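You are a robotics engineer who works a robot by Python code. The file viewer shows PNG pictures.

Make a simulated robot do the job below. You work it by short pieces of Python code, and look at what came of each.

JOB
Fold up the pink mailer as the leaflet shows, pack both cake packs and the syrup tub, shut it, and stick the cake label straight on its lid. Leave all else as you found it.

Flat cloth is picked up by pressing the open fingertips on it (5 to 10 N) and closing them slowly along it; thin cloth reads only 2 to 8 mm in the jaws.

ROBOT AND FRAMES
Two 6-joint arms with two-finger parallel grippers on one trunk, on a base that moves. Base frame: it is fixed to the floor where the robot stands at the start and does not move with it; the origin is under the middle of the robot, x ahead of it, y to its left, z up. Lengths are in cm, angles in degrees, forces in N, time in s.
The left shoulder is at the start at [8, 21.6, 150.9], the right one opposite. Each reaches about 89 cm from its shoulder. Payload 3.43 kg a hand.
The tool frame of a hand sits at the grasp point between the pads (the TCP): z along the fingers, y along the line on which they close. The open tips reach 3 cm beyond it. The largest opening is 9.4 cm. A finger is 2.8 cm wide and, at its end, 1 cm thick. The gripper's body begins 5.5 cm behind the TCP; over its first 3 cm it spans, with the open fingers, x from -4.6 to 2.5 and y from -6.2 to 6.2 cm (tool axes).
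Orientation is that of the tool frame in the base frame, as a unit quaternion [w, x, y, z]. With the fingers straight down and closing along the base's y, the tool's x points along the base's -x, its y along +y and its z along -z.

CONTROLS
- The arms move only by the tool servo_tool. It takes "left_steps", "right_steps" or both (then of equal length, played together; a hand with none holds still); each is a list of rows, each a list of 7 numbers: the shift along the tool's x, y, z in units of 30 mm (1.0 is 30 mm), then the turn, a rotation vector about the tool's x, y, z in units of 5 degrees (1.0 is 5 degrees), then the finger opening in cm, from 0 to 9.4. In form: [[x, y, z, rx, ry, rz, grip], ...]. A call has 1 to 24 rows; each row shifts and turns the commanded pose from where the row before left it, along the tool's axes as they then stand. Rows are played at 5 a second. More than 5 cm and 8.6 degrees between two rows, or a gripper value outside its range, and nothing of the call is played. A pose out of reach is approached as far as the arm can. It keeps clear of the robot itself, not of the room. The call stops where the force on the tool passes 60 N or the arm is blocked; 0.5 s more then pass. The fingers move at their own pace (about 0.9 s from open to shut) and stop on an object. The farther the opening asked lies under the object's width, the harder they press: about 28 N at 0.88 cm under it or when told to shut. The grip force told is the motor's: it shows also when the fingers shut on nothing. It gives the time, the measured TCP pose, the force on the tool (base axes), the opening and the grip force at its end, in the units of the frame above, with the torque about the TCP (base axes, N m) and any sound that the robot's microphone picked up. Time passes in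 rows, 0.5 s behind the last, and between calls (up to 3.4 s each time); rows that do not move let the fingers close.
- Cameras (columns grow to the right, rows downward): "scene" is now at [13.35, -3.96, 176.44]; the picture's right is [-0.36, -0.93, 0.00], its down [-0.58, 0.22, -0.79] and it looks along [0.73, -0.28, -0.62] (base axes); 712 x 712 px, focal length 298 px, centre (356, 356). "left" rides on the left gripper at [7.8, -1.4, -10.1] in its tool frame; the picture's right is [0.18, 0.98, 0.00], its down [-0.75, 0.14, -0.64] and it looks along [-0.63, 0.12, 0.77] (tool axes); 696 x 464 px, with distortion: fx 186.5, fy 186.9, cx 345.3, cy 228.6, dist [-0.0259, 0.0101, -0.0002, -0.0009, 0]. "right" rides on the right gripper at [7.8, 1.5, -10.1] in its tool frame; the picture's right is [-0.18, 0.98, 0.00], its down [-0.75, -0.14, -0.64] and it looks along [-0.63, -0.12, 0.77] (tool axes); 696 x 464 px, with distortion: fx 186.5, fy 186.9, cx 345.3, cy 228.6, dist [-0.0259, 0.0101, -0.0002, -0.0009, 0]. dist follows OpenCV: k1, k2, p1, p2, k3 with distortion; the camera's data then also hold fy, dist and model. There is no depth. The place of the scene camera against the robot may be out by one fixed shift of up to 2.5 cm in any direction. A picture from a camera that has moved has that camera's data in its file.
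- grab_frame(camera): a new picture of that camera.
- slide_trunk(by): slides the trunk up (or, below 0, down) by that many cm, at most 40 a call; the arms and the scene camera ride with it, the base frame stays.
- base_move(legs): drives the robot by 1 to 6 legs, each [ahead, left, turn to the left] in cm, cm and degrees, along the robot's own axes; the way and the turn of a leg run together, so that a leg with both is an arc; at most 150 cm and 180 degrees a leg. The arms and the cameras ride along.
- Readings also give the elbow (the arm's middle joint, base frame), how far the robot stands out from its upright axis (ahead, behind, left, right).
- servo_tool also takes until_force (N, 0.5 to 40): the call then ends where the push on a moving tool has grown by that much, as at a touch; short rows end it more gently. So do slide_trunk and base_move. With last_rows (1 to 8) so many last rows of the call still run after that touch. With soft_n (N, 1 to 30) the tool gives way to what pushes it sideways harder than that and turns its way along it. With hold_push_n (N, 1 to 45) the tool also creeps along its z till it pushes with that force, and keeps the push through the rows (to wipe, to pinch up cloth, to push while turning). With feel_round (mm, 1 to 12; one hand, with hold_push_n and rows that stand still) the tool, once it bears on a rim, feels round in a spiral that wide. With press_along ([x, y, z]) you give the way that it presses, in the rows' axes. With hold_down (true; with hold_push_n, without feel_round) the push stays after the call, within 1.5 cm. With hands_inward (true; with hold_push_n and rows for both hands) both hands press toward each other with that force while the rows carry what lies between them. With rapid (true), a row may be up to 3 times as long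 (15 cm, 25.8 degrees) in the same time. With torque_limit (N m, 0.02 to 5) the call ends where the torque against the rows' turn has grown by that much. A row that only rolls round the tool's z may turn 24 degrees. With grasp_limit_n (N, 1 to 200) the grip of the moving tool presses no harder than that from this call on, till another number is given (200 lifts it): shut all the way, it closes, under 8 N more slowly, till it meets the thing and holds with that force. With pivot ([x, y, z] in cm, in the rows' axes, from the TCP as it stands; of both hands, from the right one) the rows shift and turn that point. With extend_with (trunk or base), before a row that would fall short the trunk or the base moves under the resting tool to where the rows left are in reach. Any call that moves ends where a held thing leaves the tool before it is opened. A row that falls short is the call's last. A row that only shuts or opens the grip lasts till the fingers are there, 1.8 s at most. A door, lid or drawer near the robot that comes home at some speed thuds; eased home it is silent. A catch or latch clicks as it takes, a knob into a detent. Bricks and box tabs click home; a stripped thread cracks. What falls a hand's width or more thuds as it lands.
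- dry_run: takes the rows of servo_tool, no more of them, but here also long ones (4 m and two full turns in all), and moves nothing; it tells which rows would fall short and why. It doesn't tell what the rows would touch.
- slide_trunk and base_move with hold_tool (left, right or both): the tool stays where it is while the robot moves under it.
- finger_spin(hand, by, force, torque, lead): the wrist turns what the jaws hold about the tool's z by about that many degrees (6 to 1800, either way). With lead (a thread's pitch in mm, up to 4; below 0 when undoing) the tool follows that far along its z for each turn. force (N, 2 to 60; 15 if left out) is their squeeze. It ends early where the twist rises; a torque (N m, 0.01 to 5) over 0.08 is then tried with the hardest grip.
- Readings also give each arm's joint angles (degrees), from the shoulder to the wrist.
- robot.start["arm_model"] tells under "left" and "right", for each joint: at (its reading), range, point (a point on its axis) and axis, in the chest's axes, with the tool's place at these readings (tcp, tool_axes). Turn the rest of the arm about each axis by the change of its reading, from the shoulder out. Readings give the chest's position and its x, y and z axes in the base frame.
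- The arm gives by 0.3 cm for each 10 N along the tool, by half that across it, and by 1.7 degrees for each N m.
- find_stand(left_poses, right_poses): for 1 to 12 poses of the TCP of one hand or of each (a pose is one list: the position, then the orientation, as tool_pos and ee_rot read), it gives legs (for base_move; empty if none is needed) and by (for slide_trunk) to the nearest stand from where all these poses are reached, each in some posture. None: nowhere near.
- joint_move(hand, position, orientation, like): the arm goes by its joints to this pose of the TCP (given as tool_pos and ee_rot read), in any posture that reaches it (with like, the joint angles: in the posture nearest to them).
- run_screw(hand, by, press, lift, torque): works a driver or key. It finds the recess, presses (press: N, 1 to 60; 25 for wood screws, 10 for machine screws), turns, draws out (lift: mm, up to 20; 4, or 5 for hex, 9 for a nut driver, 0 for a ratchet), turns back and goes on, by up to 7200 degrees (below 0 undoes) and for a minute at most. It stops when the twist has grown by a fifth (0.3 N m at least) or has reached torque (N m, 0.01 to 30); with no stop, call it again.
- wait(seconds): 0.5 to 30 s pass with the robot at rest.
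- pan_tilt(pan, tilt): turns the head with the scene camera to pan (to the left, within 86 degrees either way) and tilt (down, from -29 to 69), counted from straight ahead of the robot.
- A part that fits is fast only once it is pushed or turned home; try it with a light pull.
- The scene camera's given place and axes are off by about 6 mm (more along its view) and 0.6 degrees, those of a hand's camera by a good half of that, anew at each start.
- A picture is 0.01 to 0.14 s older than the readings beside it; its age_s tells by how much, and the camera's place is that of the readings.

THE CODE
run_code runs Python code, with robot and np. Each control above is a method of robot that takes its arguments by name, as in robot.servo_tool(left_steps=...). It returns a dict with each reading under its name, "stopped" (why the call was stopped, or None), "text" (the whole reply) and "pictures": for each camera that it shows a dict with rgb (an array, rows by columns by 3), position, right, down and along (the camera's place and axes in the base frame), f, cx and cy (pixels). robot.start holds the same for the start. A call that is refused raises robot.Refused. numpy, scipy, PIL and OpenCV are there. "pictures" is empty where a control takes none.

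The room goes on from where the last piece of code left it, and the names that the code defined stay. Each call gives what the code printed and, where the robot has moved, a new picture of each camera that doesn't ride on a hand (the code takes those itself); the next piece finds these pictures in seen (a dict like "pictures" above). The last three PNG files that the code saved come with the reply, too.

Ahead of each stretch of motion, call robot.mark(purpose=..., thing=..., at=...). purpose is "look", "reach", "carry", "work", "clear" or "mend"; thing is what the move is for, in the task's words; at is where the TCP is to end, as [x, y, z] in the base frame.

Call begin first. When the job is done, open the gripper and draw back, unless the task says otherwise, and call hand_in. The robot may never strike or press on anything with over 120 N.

Request:
begin()

```text
The code runs in /workdir/runs/start0.
time: 0.0
left_tool_pos: [51.95, 11.51, 107.24]
left_ee_rot: [0.0, 0.0, 1.0, 0.0]
left_ft_force: [-0.2, 0.4, 0.4]
left_moment: [-0.01, 0.02, -0.02]
left_width: 9.41
left_gripper_force: 0.1
left_joint angles: [-12.9, 18.0, 0.0, 97.3, 0.0, -115.2, 12.9]
left_elbow: [22.21, 18.11, 117.86]
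right_tool_pos: [36.05, -64.71, 103.45]
right_ee_rot: [0.0, 0.0, 1.0, -0.001]
right_ft_force: [0.3, 0.4, -0.8]
right_moment: [-0.03, 0.0, 0.02]
right_width: 9.41
right_gripper_force: 0.2
right_joint angles: [56.9, 26.8, 0.0, 76.7, 0.0, -103.5, -56.9]
right_elbow: [18.98, -37.79, 120.25]
trunk travel left (down, up): [-84.0, 0.0]
robot x, y, heading: [0.28, 0.28, 0.2]
stands out: [56.7, 33.2, 30.4, 70.8]
chest position: [-0.01, 0.03, 150.88]
chest axes: [[1.0, 0.0, -0.0002], [0.0, 1.0, 0.0001], [0.0002, -0.0001, 1.0]]
head pan, tilt: [-20.9, 38.2]
at 0 s; pictures: scene
```

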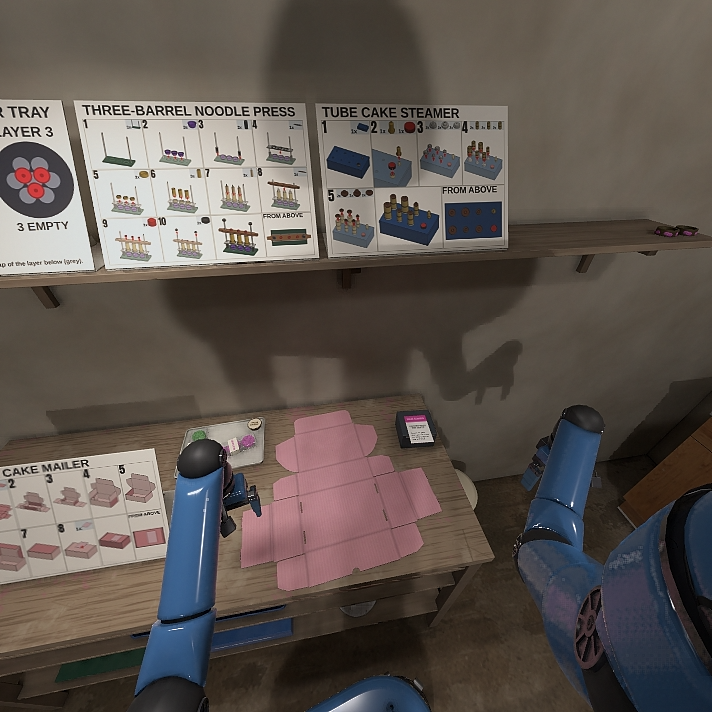

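```python
import numpy as np, cv2, json
from PIL import Image
s=robot.start
for k,v in s.items():
    if k!='pictures': print(k, v)
for k,p in s['pictures'].items():
    print(k,{a:b for a,b in p.items() if a!='rgb'})
def save(p,name,box=None,z=1):
    im=p['rgb'] if isinstance(p,dict) else p
    im=Image.fromarray(np.asarray(im).astype(np.uint8))
    if box: im=im.crop(box)
    if z!=1: im=im.resize((int(im.width*z),int(im.height*z)),Image.LANCZOS)
    im.save(name)
p=s['pictures']['scene']
save(p,'a.png',(0,430,200,600),5)
save(p,'b.png',(170,380,470,610),4)
r=robot.grab_frame(camera='left')
print({k:v for k,v in r.items() if k!='pictures'})
pl=r['pictures']['left']
save(pl,'c.png',None,2)
```

```text
stopped None
text time: 0.0
left_tool_pos: [51.95, 11.51, 107.24]
left_ee_rot: [0.0, 0.0, 1.0, 0.0]
left_ft_force: [-0.2, 0.4, 0.4]
left_moment: [-0.01, 0.02, -0.02]
left_width: 9.41
left_gripper_force: 0.1
left_joint angles: [-12.9, 18.0, 0.0, 97.3, 0.0, -115.2, 12.9]
left_elbow: [22.21, 18.11, 117.86]
right_tool_pos: [36.05, -64.71, 103.45]
right_ee_rot: [0.0, 0.0, 1.0, -0.001]
right_ft_force: [0.3, 0.4, -0.8]
right_moment: [-0.03, 0.0, 0.02]
right_width: 9.41
right_gripper_force: 0.2
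right_joint angles: [56.9, 26.8, 0.0, 76.7, 0.0, -103.5, -56.9]
right_elbow: [18.98, -37.79, 120.25]
trunk travel left (down, up): [-84.0, 0.0]
robot x, y, heading: [0.28, 0.28, 0.2]
stands out: [56.7, 33.2, 30.4, 70.8]
chest position: [-0.01, 0.03, 150.88]
chest axes: [[1.0, 0.0, -0.0002], [0.0, 1.0, 0.0001], [0.0002, -0.0001, 1.0]]
head pan, tilt: [-20.9, 38.2]
time 0.0
left_tool_pos [51.95, 11.51, 107.24]
left_ee_rot [0.0, 0.0, 1.0, 0.0]
left_ft_force [-0.2, 0.4, 0.4]
left_moment [-0.01, 0.02, -0.02]
left_width 9.41
left_gripper_force 0.1
left_joint angles [-12.9, 18.0, 0.0, 97.3, 0.0, -115.2, 12.9]
left_elbow [22.21, 18.11, 117.86]
right_tool_pos [36.05, -64.71, 103.45]
right_ee_rot [0.0, 0.0, 1.0, -0.001]
right_ft_force [0.3, 0.4, -0.8]
right_moment [-0.03, 0.0, 0.02]
right_width 9.41
right_gripper_force 0.2
right_joint angles [56.9, 26.8, 0.0, 76.7, 0.0, -103.5, -56.9]
right_elbow [18.98, -37.79, 120.25]
trunk travel left (down, up) [-84.0, 0.0]
robot x, y, heading [0.28, 0.28, 0.2]
stands out [56.7, 33.2, 30.4, 70.8]
chest position [-0.01, 0.03, 150.88]
chest axes [[1.0, 0.0, -0.0002], [0.0, 1.0, 0.0001], [0.0002, -0.0001, 1.0]]
head pan, tilt [-20.9, 38.2]
arm_model {'left': {'at': [-12.86, 17.98, 0.0, 97.25, 0.0, -115.17, 12.86], 'range': [[-107.0, 107.0], [-66.0, 124.0], [0.0, 0.0], [2.0, 147.0], [-164.0, 164.0], [-115.0, 115.0], [-172.0, 172.0]], 'point': [[7.97, 21.58, 10.21], [7.97, 21.58, 0.02], [11.24, 20.83, -10.32], [22.32, 18.3, -33.31], [32.82, 15.91, -32.32], [51.86, 11.56, -23.11], [51.87, 11.56, -30.11]], 'axis': [[-0.0002, 0.0001, 1.0], [-0.2225, -0.9749, 0.0001], [0.0, 0.0, 0.0], [-0.2225, -0.9749, 0.0001], [-0.8818, 0.2012, -0.4266], [-0.2225, -0.9749, 0.0], [-0.0014, 0.0003, 1.0]], 'slides': [False, False, False, False, False, False, False], 'tcp':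 [51.89, 11.55, -43.61], 'tool_axes': [[-1.0, 0.0, -0.0014], [0.0, 1.0, -0.0003], [0.0014, -0.0003, -1.0]]}, 'right': {'at': [56.9, 26.8, 0.0, 76.72, -0.01, -103.52, -56.9], 'range': [[-107.0, 107.0], [-66.0, 124.0], [0.0, 0.0], [2.0, 147.0], [-164.0, 164.0], [-115.0, 115.0], [-172.0, 172.0]], 'point': [[7.97, -21.54, 10.21], [7.97, -21.55, 0.03], [10.65, -25.65, -9.68], [18.7, -38.01, -30.65], [24.57, -47.01, -31.87], [36.04, -64.6, -26.82], [36.04, -64.6, -33.82]], 'axis': [[0.0002, -0.0001, -1.0], [-0.8377, -0.5461, -0.0001], [0.0, 0.0, 0.0], [-0.8377, -0.5461, -0.0001], [0.5309, -0.8145, 0.2341], [-0.8377, -0.5461, 0.0], [0.0002, -0.0002, -1.0]], 'slides': [False, False, False, False, False, False, False], 'tcp': [36.04, -64.6, -47.32], 'tool_axes': [[-1.0, 0.0, -0.0002], [0.0, 1.0, -0.0002], [0.0002, -0.0002, -1.0]]}}
scene {'position': array([ 13.35,  -3.96, 176.44]), 'right': array([-0.3572, -0.934 ,  0.    ]), 'down': array([-0.5779,  0.221 , -0.7856]), 'along': array([ 0.7338, -0.2806, -0.6187]), 'f': 297.7, 'cx': 356.0, 'cy': 356.0, 'age_s': 0.092}
right {'position': array([ 28.24, -63.07, 113.52]), 'right': array([1.844e-01, 9.828e-01, 3.000e-04]), 'down': array([ 0.754 , -0.1417,  0.6413]), 'along': array([ 0.6303, -0.1181, -0.7672]), 'f': 186.5, 'cx': 345.3, 'cy': 228.6, 'fy': 186.9, 'dist': array([-0.0259,  0.0101, -0.0002, -0.0009,  0.    ]), 'model': 'radial', 'age_s': 0.09}
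left {'position': array([ 44.18,  10.08, 117.26]), 'right': array([-0.1847,  0.9828,  0.001 ]), 'down': array([0.7534, 0.1409, 0.6423]), 'along': array([ 0.6312,  0.1194, -0.7664]), 'f': 186.5, 'cx': 345.3, 'cy': 228.6, 'fy': 186.9, 'dist': array([-0.0259,  0.0101, -0.0002, -0.0009,  0.    ]), 'model': 'radial', 'age_s': 0.075}
{'stopped': None, 'text': 'taken', 'taken': ''}
at 0 s; pictures: a.png, b.png, c.png
```

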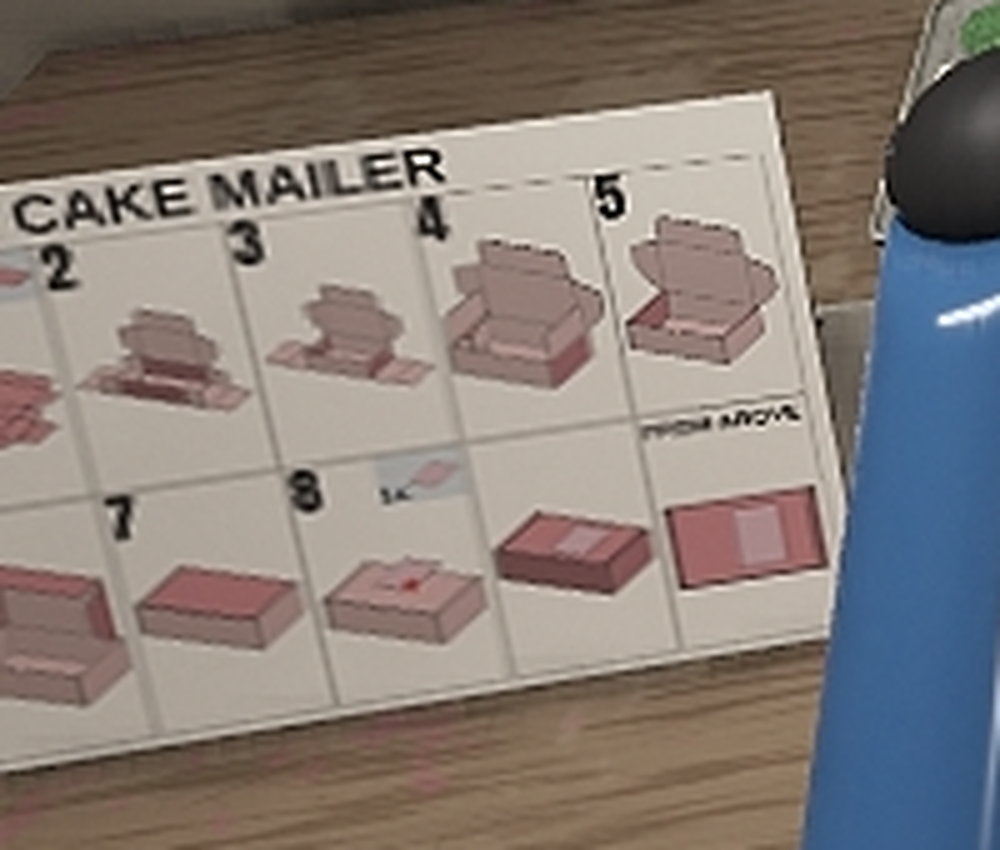

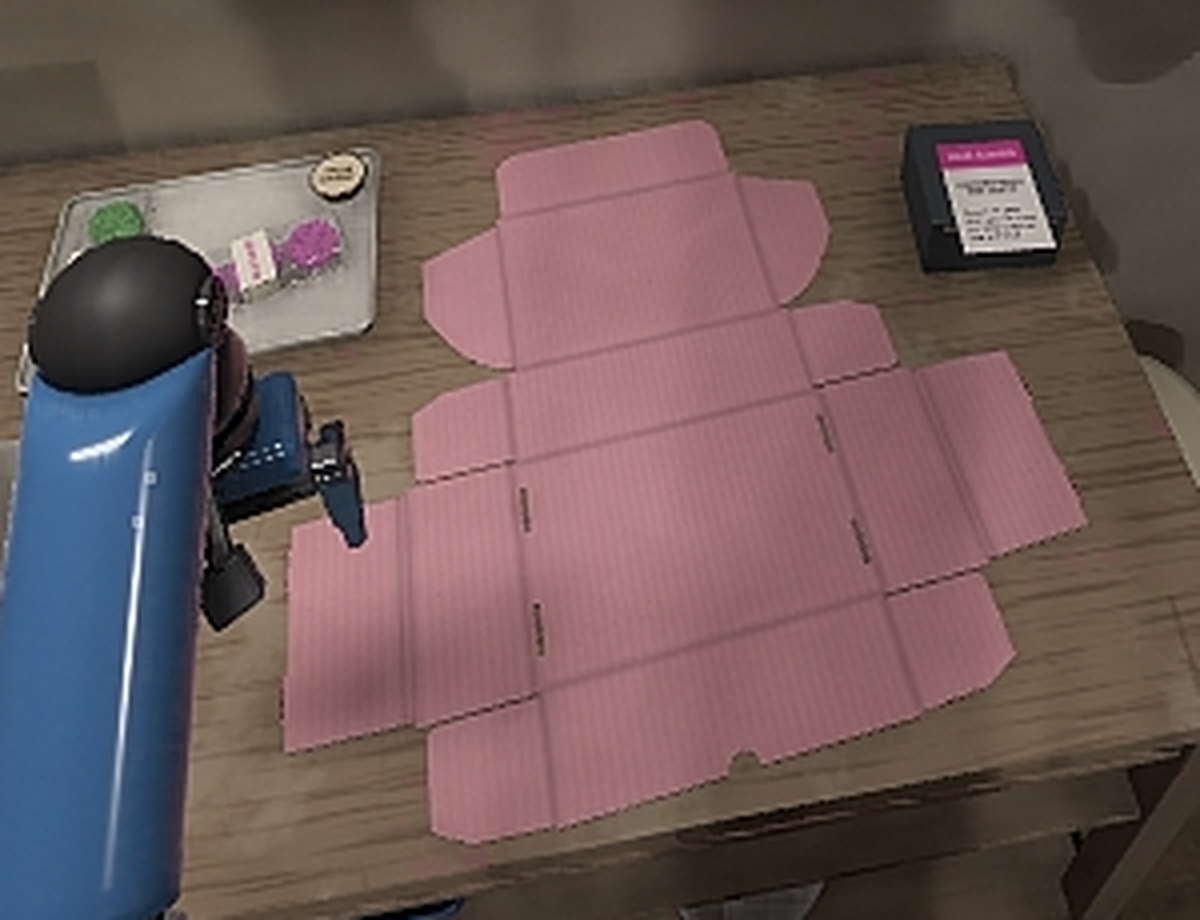

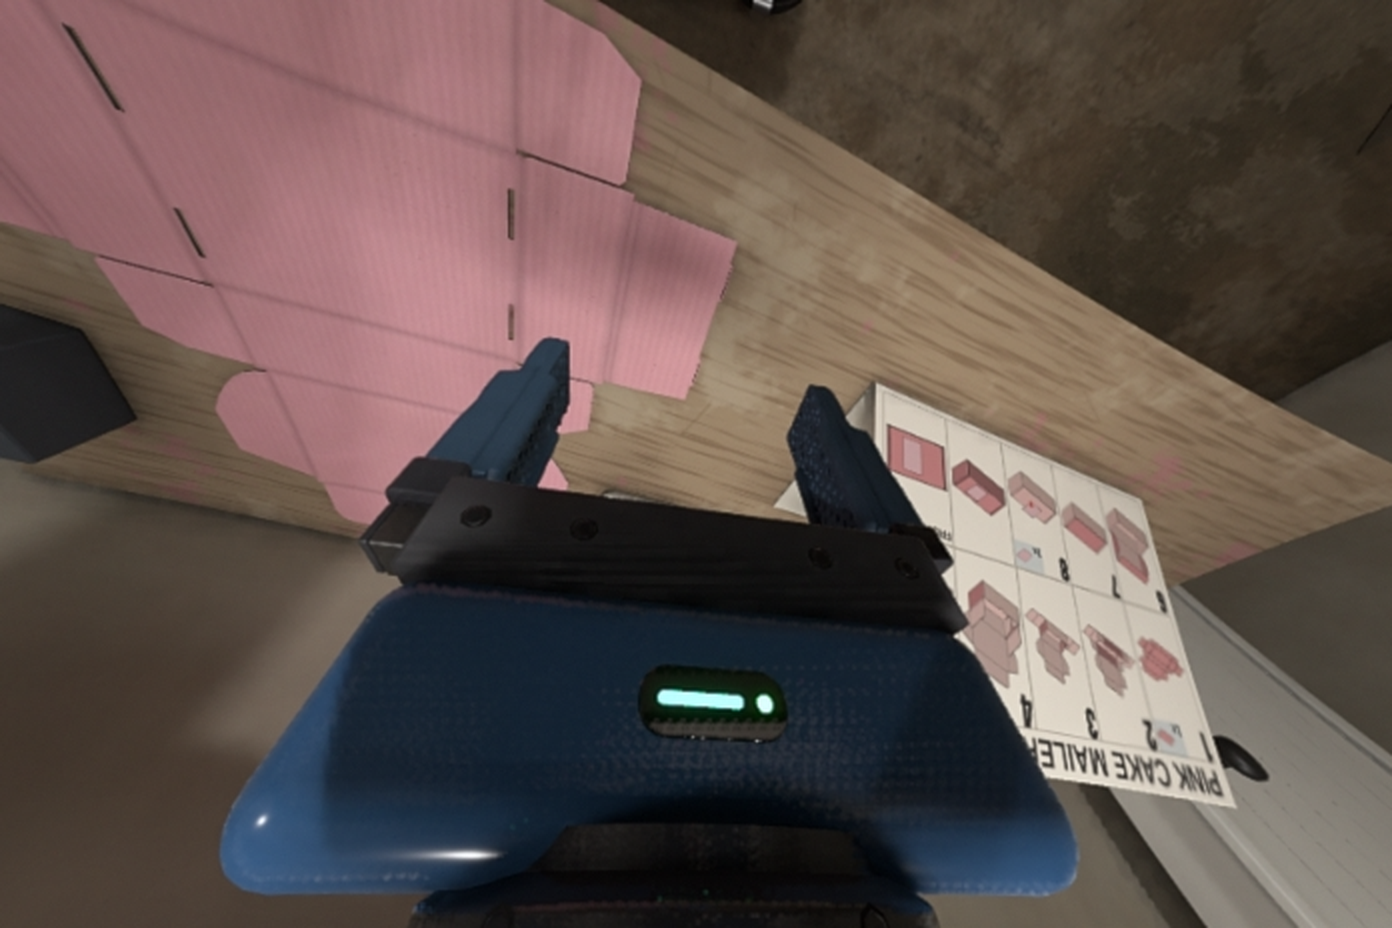

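```python
def grab(cam,n=1):
    ps=[robot.grab_frame(camera=cam)['pictures'][cam] for i in range(n)]
    p=dict(ps[-1]); p['rgb']=np.mean([q['rgb'].astype(np.float32) for q in ps],0).round().astype(np.uint8)
    return p
L0=grab('left',6); R0=grab('right',6); S0=grab('scene',6)
im=Image.fromarray(L0['rgb']).crop((420,180,640,420)).rotate(180).resize((1320,1440),Image.BICUBIC); im.save('a.png')
save(R0,'b.png',None,2)
print({a:b for a,b in L0.items() if a!='rgb'})
print({a:b for a,b in S0.items() if a!='rgb'})
```

```text
{'position': array([ 44.18,  10.08, 117.26]), 'right': array([-0.1847,  0.9828,  0.001 ]), 'down': array([0.7534, 0.1409, 0.6423]), 'along': array([ 0.6312,  0.1194, -0.7664]), 'f': 186.5, 'cx': 345.3, 'cy': 228.6, 'fy': 186.9, 'dist': array([-0.0259,  0.0101, -0.0002, -0.0009,  0.    ]), 'model': 'radial', 'age_s': 0.075}
{'position': array([ 13.35,  -3.96, 176.44]), 'right': array([-0.3572, -0.934 ,  0.    ]), 'down': array([-0.5779,  0.221 , -0.7856]), 'along': array([ 0.7338, -0.2806, -0.6187]), 'f': 297.7, 'cx': 356.0, 'cy': 356.0, 'age_s': 0.092}
at 0 s; pictures: a.png, b.png
```

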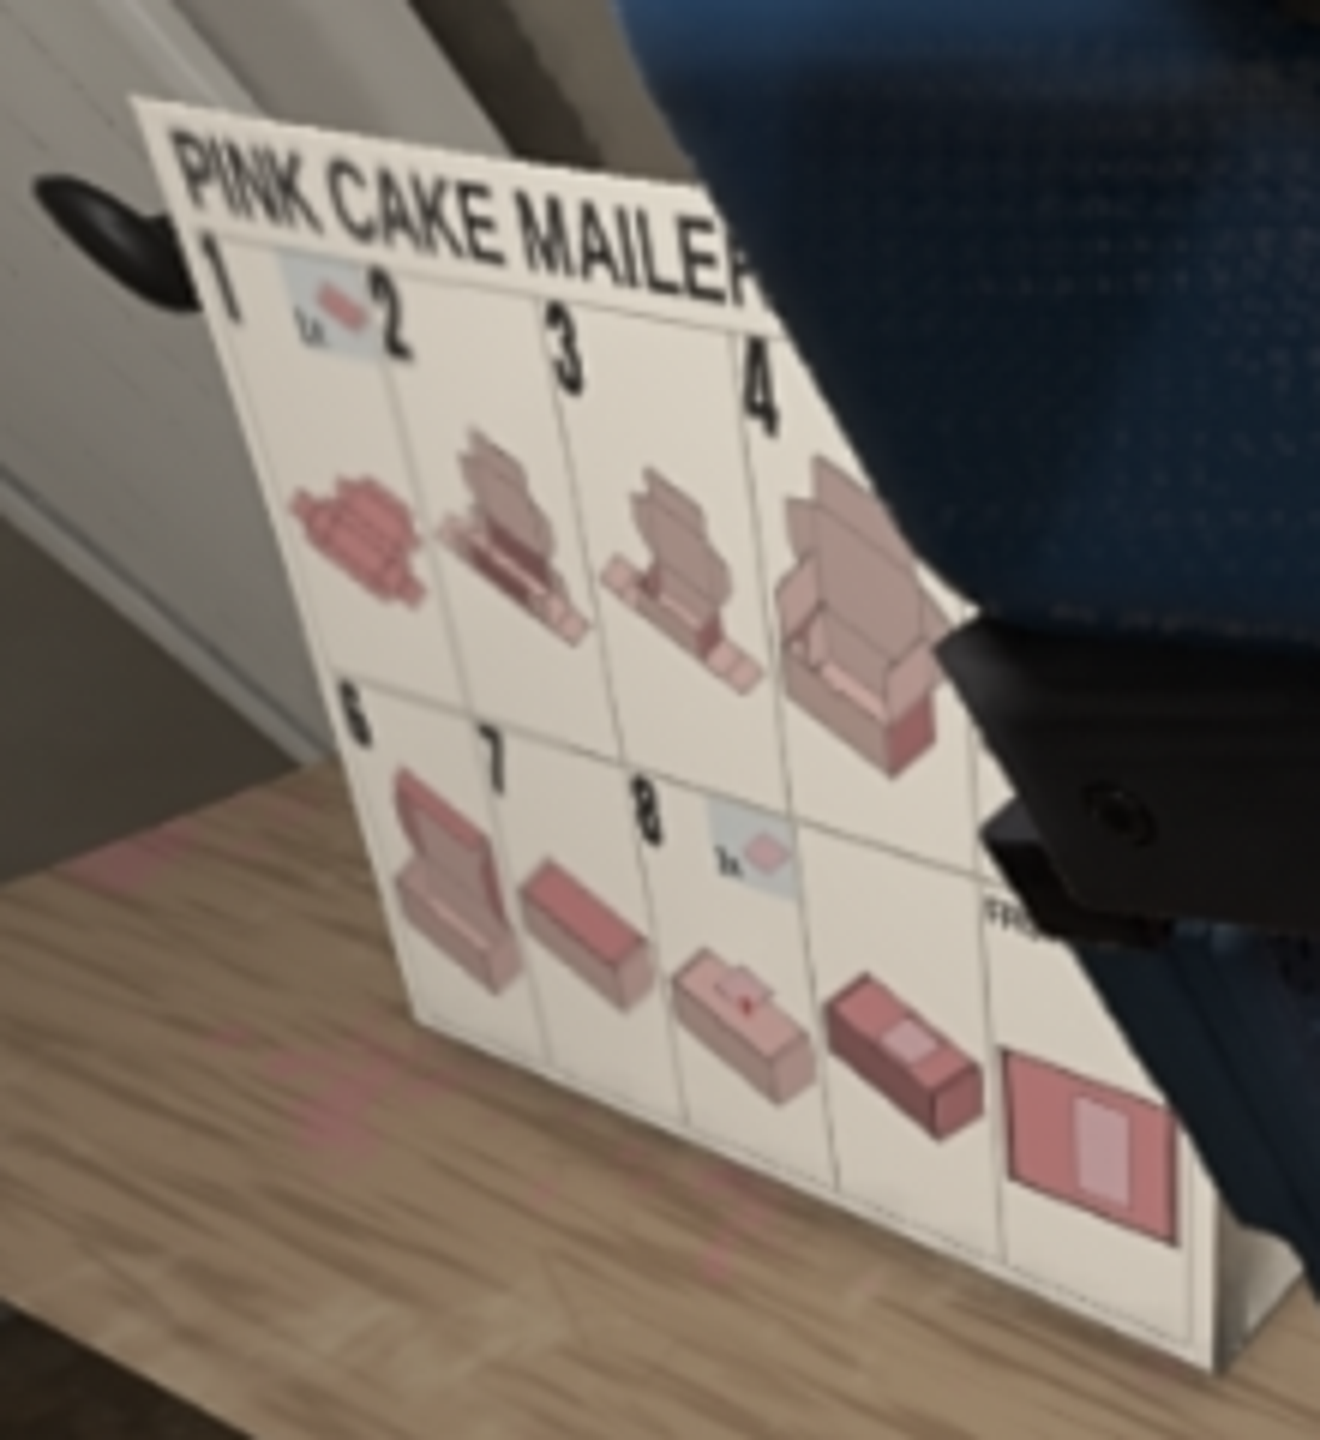

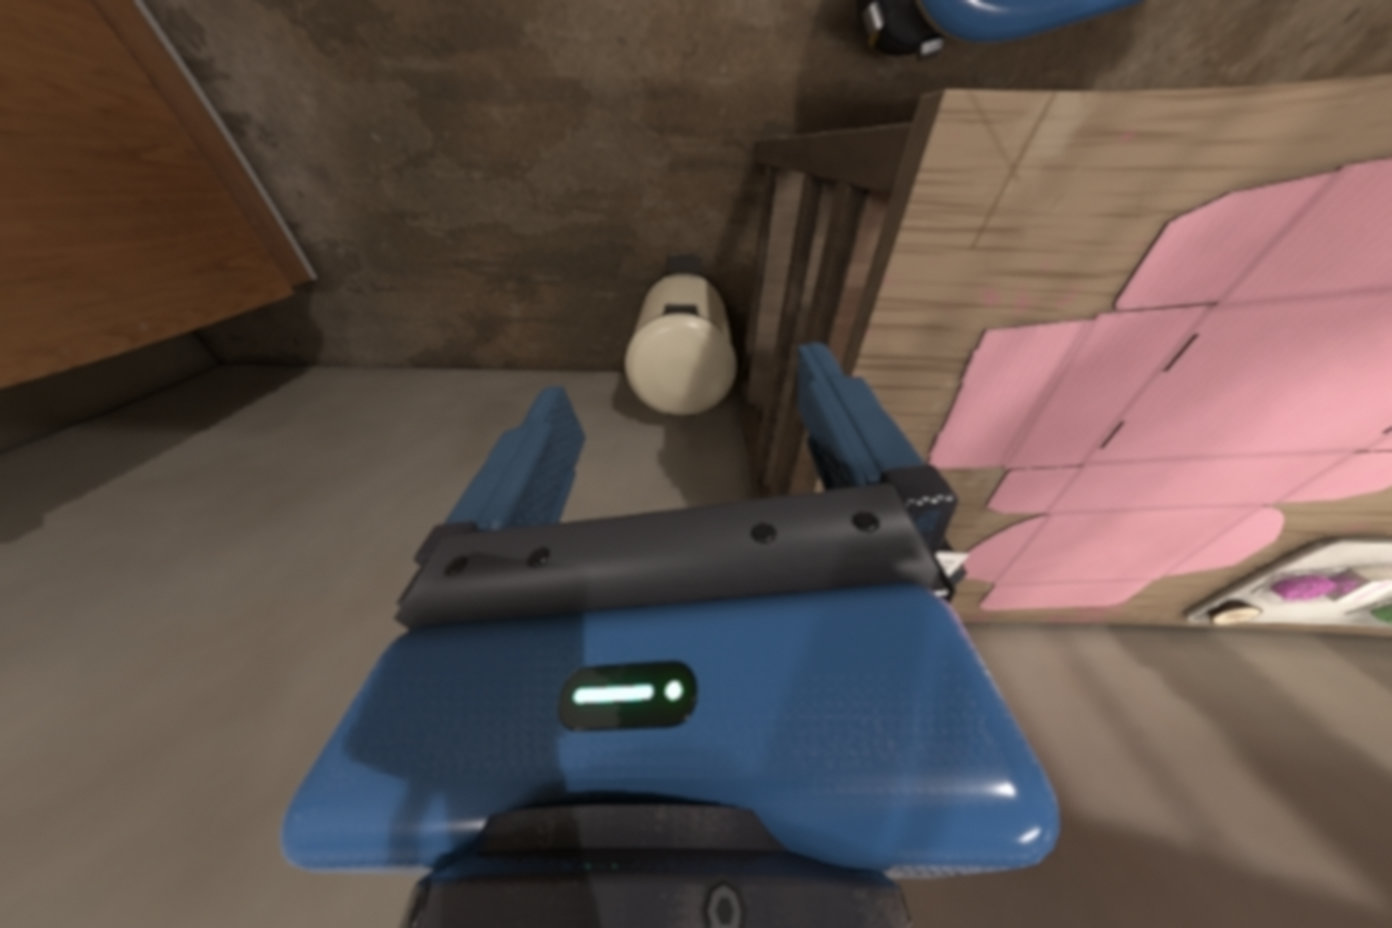

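```python
def ray(p,u,v):
    fx=p['f']; fy=p.get('fy',fx)
    if 'dist' in p:
        K=np.array([[fx,0,p['cx']],[0,fy,p['cy']],[0,0,1]])
        x,y=cv2.undistortPointsIter(np.array([[[u,v]]],np.float64),K,np.array(p['dist'],float),None,None,(3,50,1e-9))[0,0]
    else:
        x=(u-p['cx'])/fx; y=(v-p['cy'])/fy
    d=np.array(p['along'])+x*np.array(p['right'])+y*np.array(p['down'])
    return np.array(p['position'],float), d/np.linalg.norm(d)
def proj(p,P):
    P=np.asarray(P,float); d=P-np.array(p['position'])
    z=d@np.array(p['along']); x=d@np.array(p['right'])/z; y=d@np.array(p['down'])/z
    if 'dist' in p:
        k1,k2,p1,p2,k3=p['dist']; r2=x*x+y*y; g=1+k1*r2+k2*r2*r2+k3*r2**3
        x,y=x*g+2*p1*x*y+p2*(r2+2*x*x), y*g+p1*(r2+2*y*y)+2*p2*x*y
    u=p['f']*x+p['cx']; v=p.get('fy',p['f'])*y+p['cy']
    u=np.where(z>0,u,-1e4); v=np.where(z>0,v,-1e4)
    return np.stack([u,v],-1)
def onz(p,u,v,z):
    o,d=ray(p,u,v); return o+d*(z-o[2])/d[2]
def tri(obs):
    A=np.zeros((3,3));b=np.zeros(3);rs=[]
    for p,u,v in obs:
        o,d=ray(p,u,v); M=np.eye(3)-np.outer(d,d); A+=M; b+=M@o; rs.append((o,M))
    X=np.linalg.solve(A,b)
    return X,[round(float(np.linalg.norm(M@(X-o))),2) for o,M in rs]
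np.set_printoptions(precision=2,suppress=True)
# slots: scene crop b.png (170,380) x4
def sc(x,y): return (S0,170+x/4-.5,380+y/4-.5)
def lc(x,y): return (L0,x/2-.5,y/2-.5)
def rc(x,y): return (R0,x/2-.5,y/2-.5)
pts={'slotL near end':[sc(541,656),lc(511,189)],
'slotL far end':[sc(523,487),lc(511,339)],
'slotR near end':[sc(868,563),lc(66,25),rc(1196,335)],
'slotR far end':[sc(820,414),lc(203,256),rc(1102,448)],
'corner FR':[sc(886,595),rc(1218,303)],
'corner BR':[sc(814,386),lc(211,285),rc(1083,466)],
'corner FL':[sc(538,693),lc(520,153)],
'wing L near':[sc(286,751),lc(737,241)],
'wing L far':[sc(293,525),lc(686,398)],
'wing R near':[sc(1087,523),rc(985,330)],
'wing R far':[sc(1003,351),rc(930,464)]}
for k,o in pts.items(): print(k,*tri(o))
for k in ['slotR near end','slotR far end','corner BR']: print(k,*tri(pts[k][1:]))
```

```text
slotL near end [48.84 -2.3  84.54] [0.12, 0.12]
slotL far end [60.8  -3.75 84.17] [0.28, 0.28]
slotR near end [ 46.42 -25.84  84.68] [0.31, 0.39, 0.34]
slotR far end [ 57.98 -27.08  84.67] [0.38, 0.43, 0.25]
corner FR [ 43.89 -26.31  85.18] [0.14, 0.14]
corner BR [ 60.3  -27.71  84.69] [0.28, 0.36, 0.18]
corner FL [46.68 -1.54 84.45] [0.18, 0.18]
wing L near [48.74 14.29 86.25] [0.08, 0.08]
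wing L far [66.37 13.68 80.17] [0.31, 0.31]
wing R near [ 42.94 -42.55  85.17] [0.04, 0.04]
wing R far [ 57.16 -43.78  85.15] [0.29, 0.29]
slotR near end [ 46.52 -25.49  84.65] [0.28, 0.28]
slotR far end [ 57.99 -26.75  84.61] [0.24, 0.24]
corner BR [ 60.27 -27.51  84.64] [0.23, 0.23]
at 0 s; pictures: none, as the robot has not moved
```

```python
def ortho(p,z,xr,yr,s=14,name=None,grid=5,O=None,ang=0,lab=True):
    # image up=+x , left=+y ; optional frame origin O(x,y) and angle
    W=int((yr[1]-yr[0])*s);H=int((xr[1]-xr[0])*s)
    X=xr[1]-(np.arange(H)+.5)/s; Y=yr[1]-(np.arange(W)+.5)/s
    XX,YY=np.meshgrid(X,Y,indexing='ij')
    c,sn=np.cos(np.radians(ang)),np.sin(np.radians(ang)); O=(0,0) if O is None else O
    P=np.stack([O[0]+c*XX-sn*YY,O[1]+sn*XX+c*YY,np.full_like(XX,z)],-1)
    uv=proj(p,P).astype(np.float32)
    im=cv2.remap(p['rgb'],uv[...,0],uv[...,1],cv2.INTER_CUBIC)
    if grid:
        ov=im.copy()
        for x in np.arange(np.ceil(xr[0]/grid)*grid,xr[1],grid):
            r=int((xr[1]-x)*s); cv2.line(ov,(0,r),(W,r),(0,255,255),1); cv2.putText(im,'%g'%x,(2,r-2),0,.45,(255,255,0),1);cv2.putText(ov,'%g'%x,(2,r-2),0,.45,(255,255,0),1)
        for y in np.arange(np.ceil(yr[0]/grid)*grid,yr[1],grid):
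            cc=int((yr[1]-y)*s); cv2.line(ov,(cc,0),(cc,H),(0,255,255),1); cv2.putText(im,'%g'%y,(cc+2,12),0,.45,(255,255,0),1);cv2.putText(ov,'%g'%y,(cc+2,12),0,.45,(255,255,0),1)
        im=(0.75*im+0.25*ov).astype(np.uint8)
    if name: Image.fromarray(im).save(name)
    return im
ortho(S0,84.7,(25,100),(-60,35),14,'a.png')
ortho(L0,84.7,(25,100),(-60,35),14,'b.png')
ortho(R0,84.7,(25,100),(-60,35),14,'c.png');
```

```text
at 0 s; pictures: a.png, b.png, c.png
```

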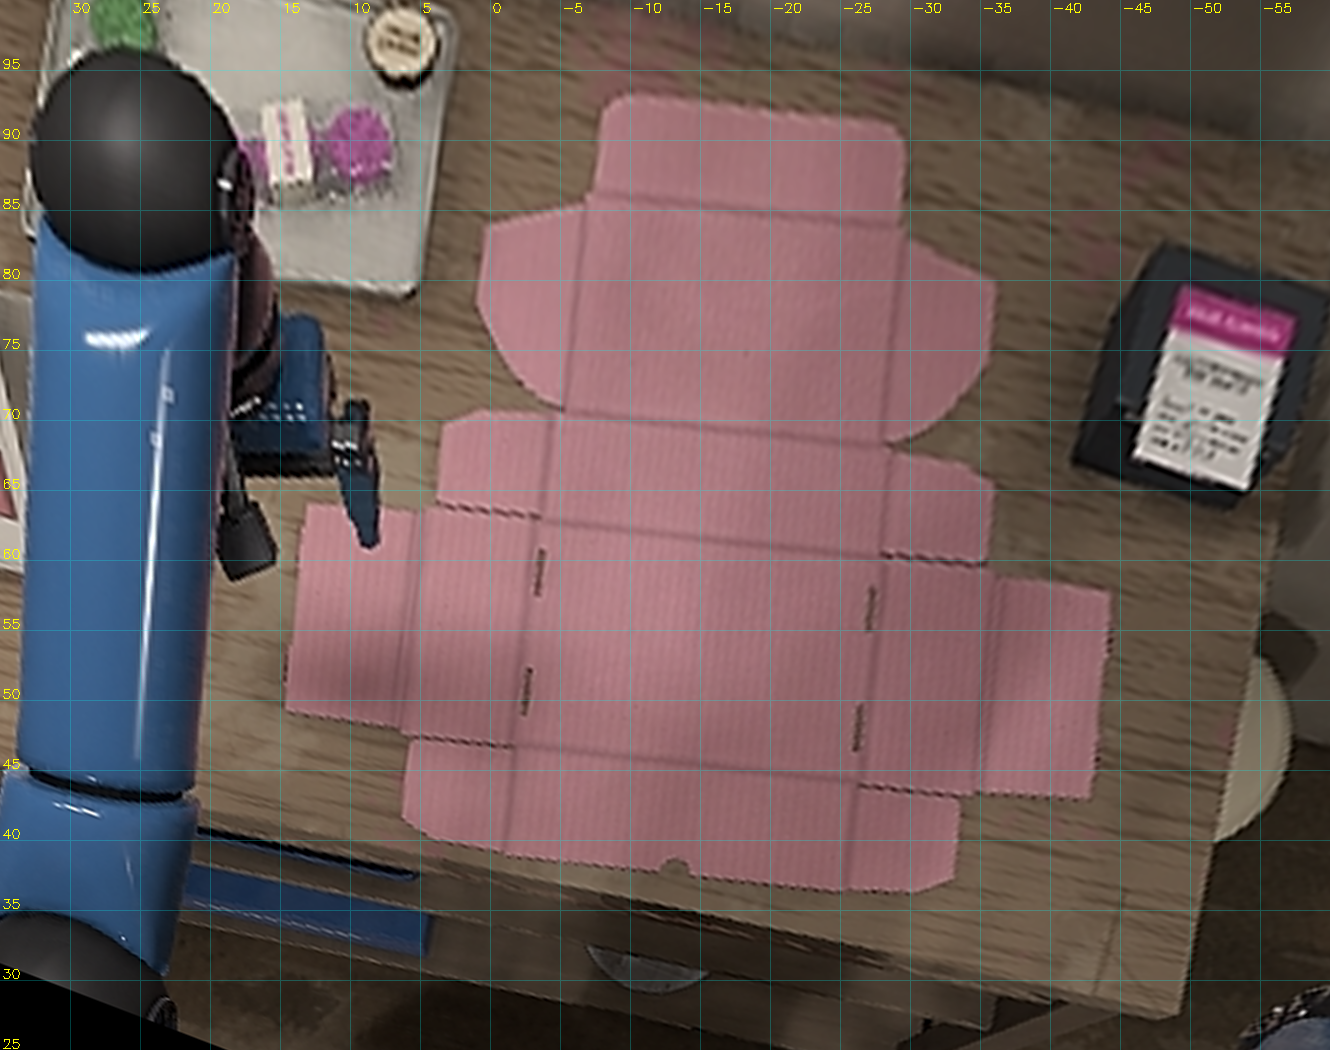

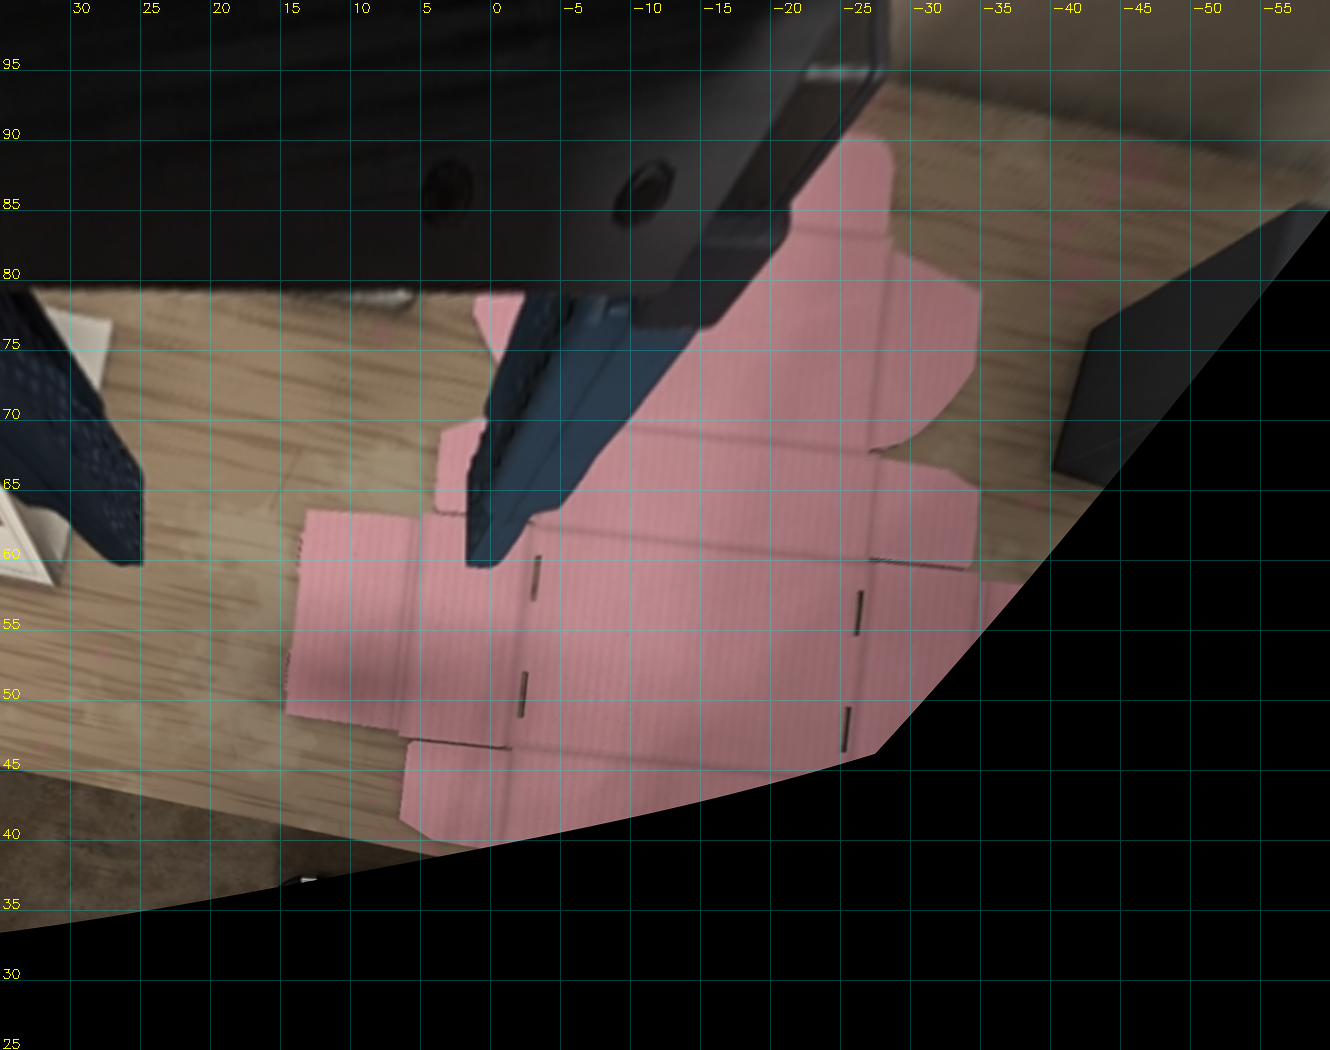

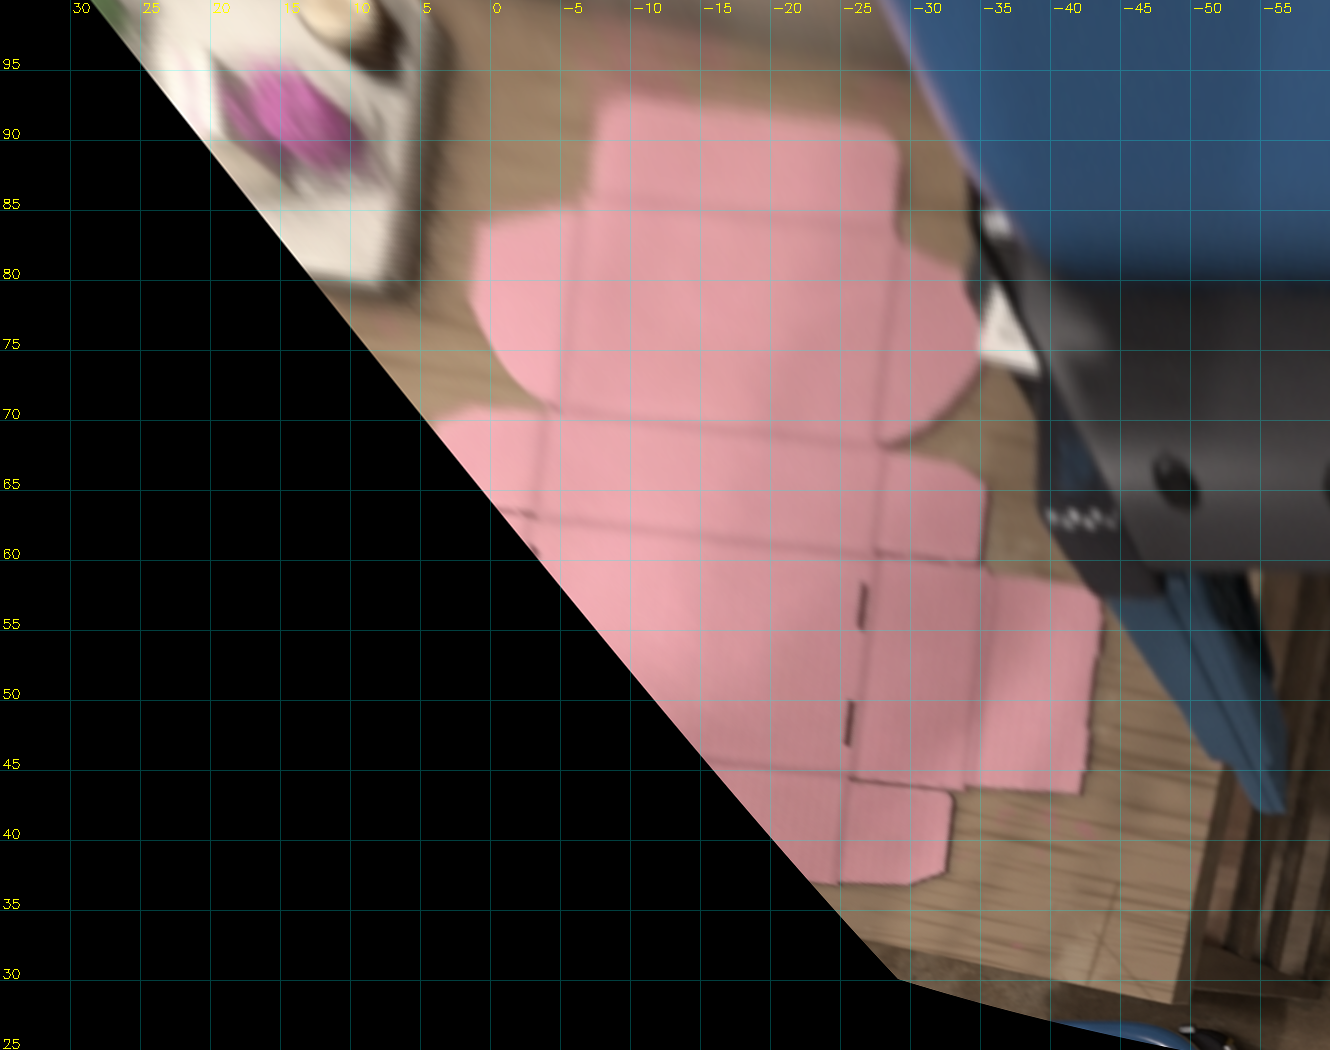

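```python
O=(53.4,-14.45);A=-6.1
ortho(S0,84.7,(-20,42),(-32,32),20,'a.png',2,O,A)
ortho(L0,84.7,(-20,42),(-32,32),20,'b.png',2,O,A)
ortho(R0,84.7,(-20,42),(-32,32),20,'c.png',2,O,A);
```

```text
at 0 s; pictures: a.png, b.png, c.png
```

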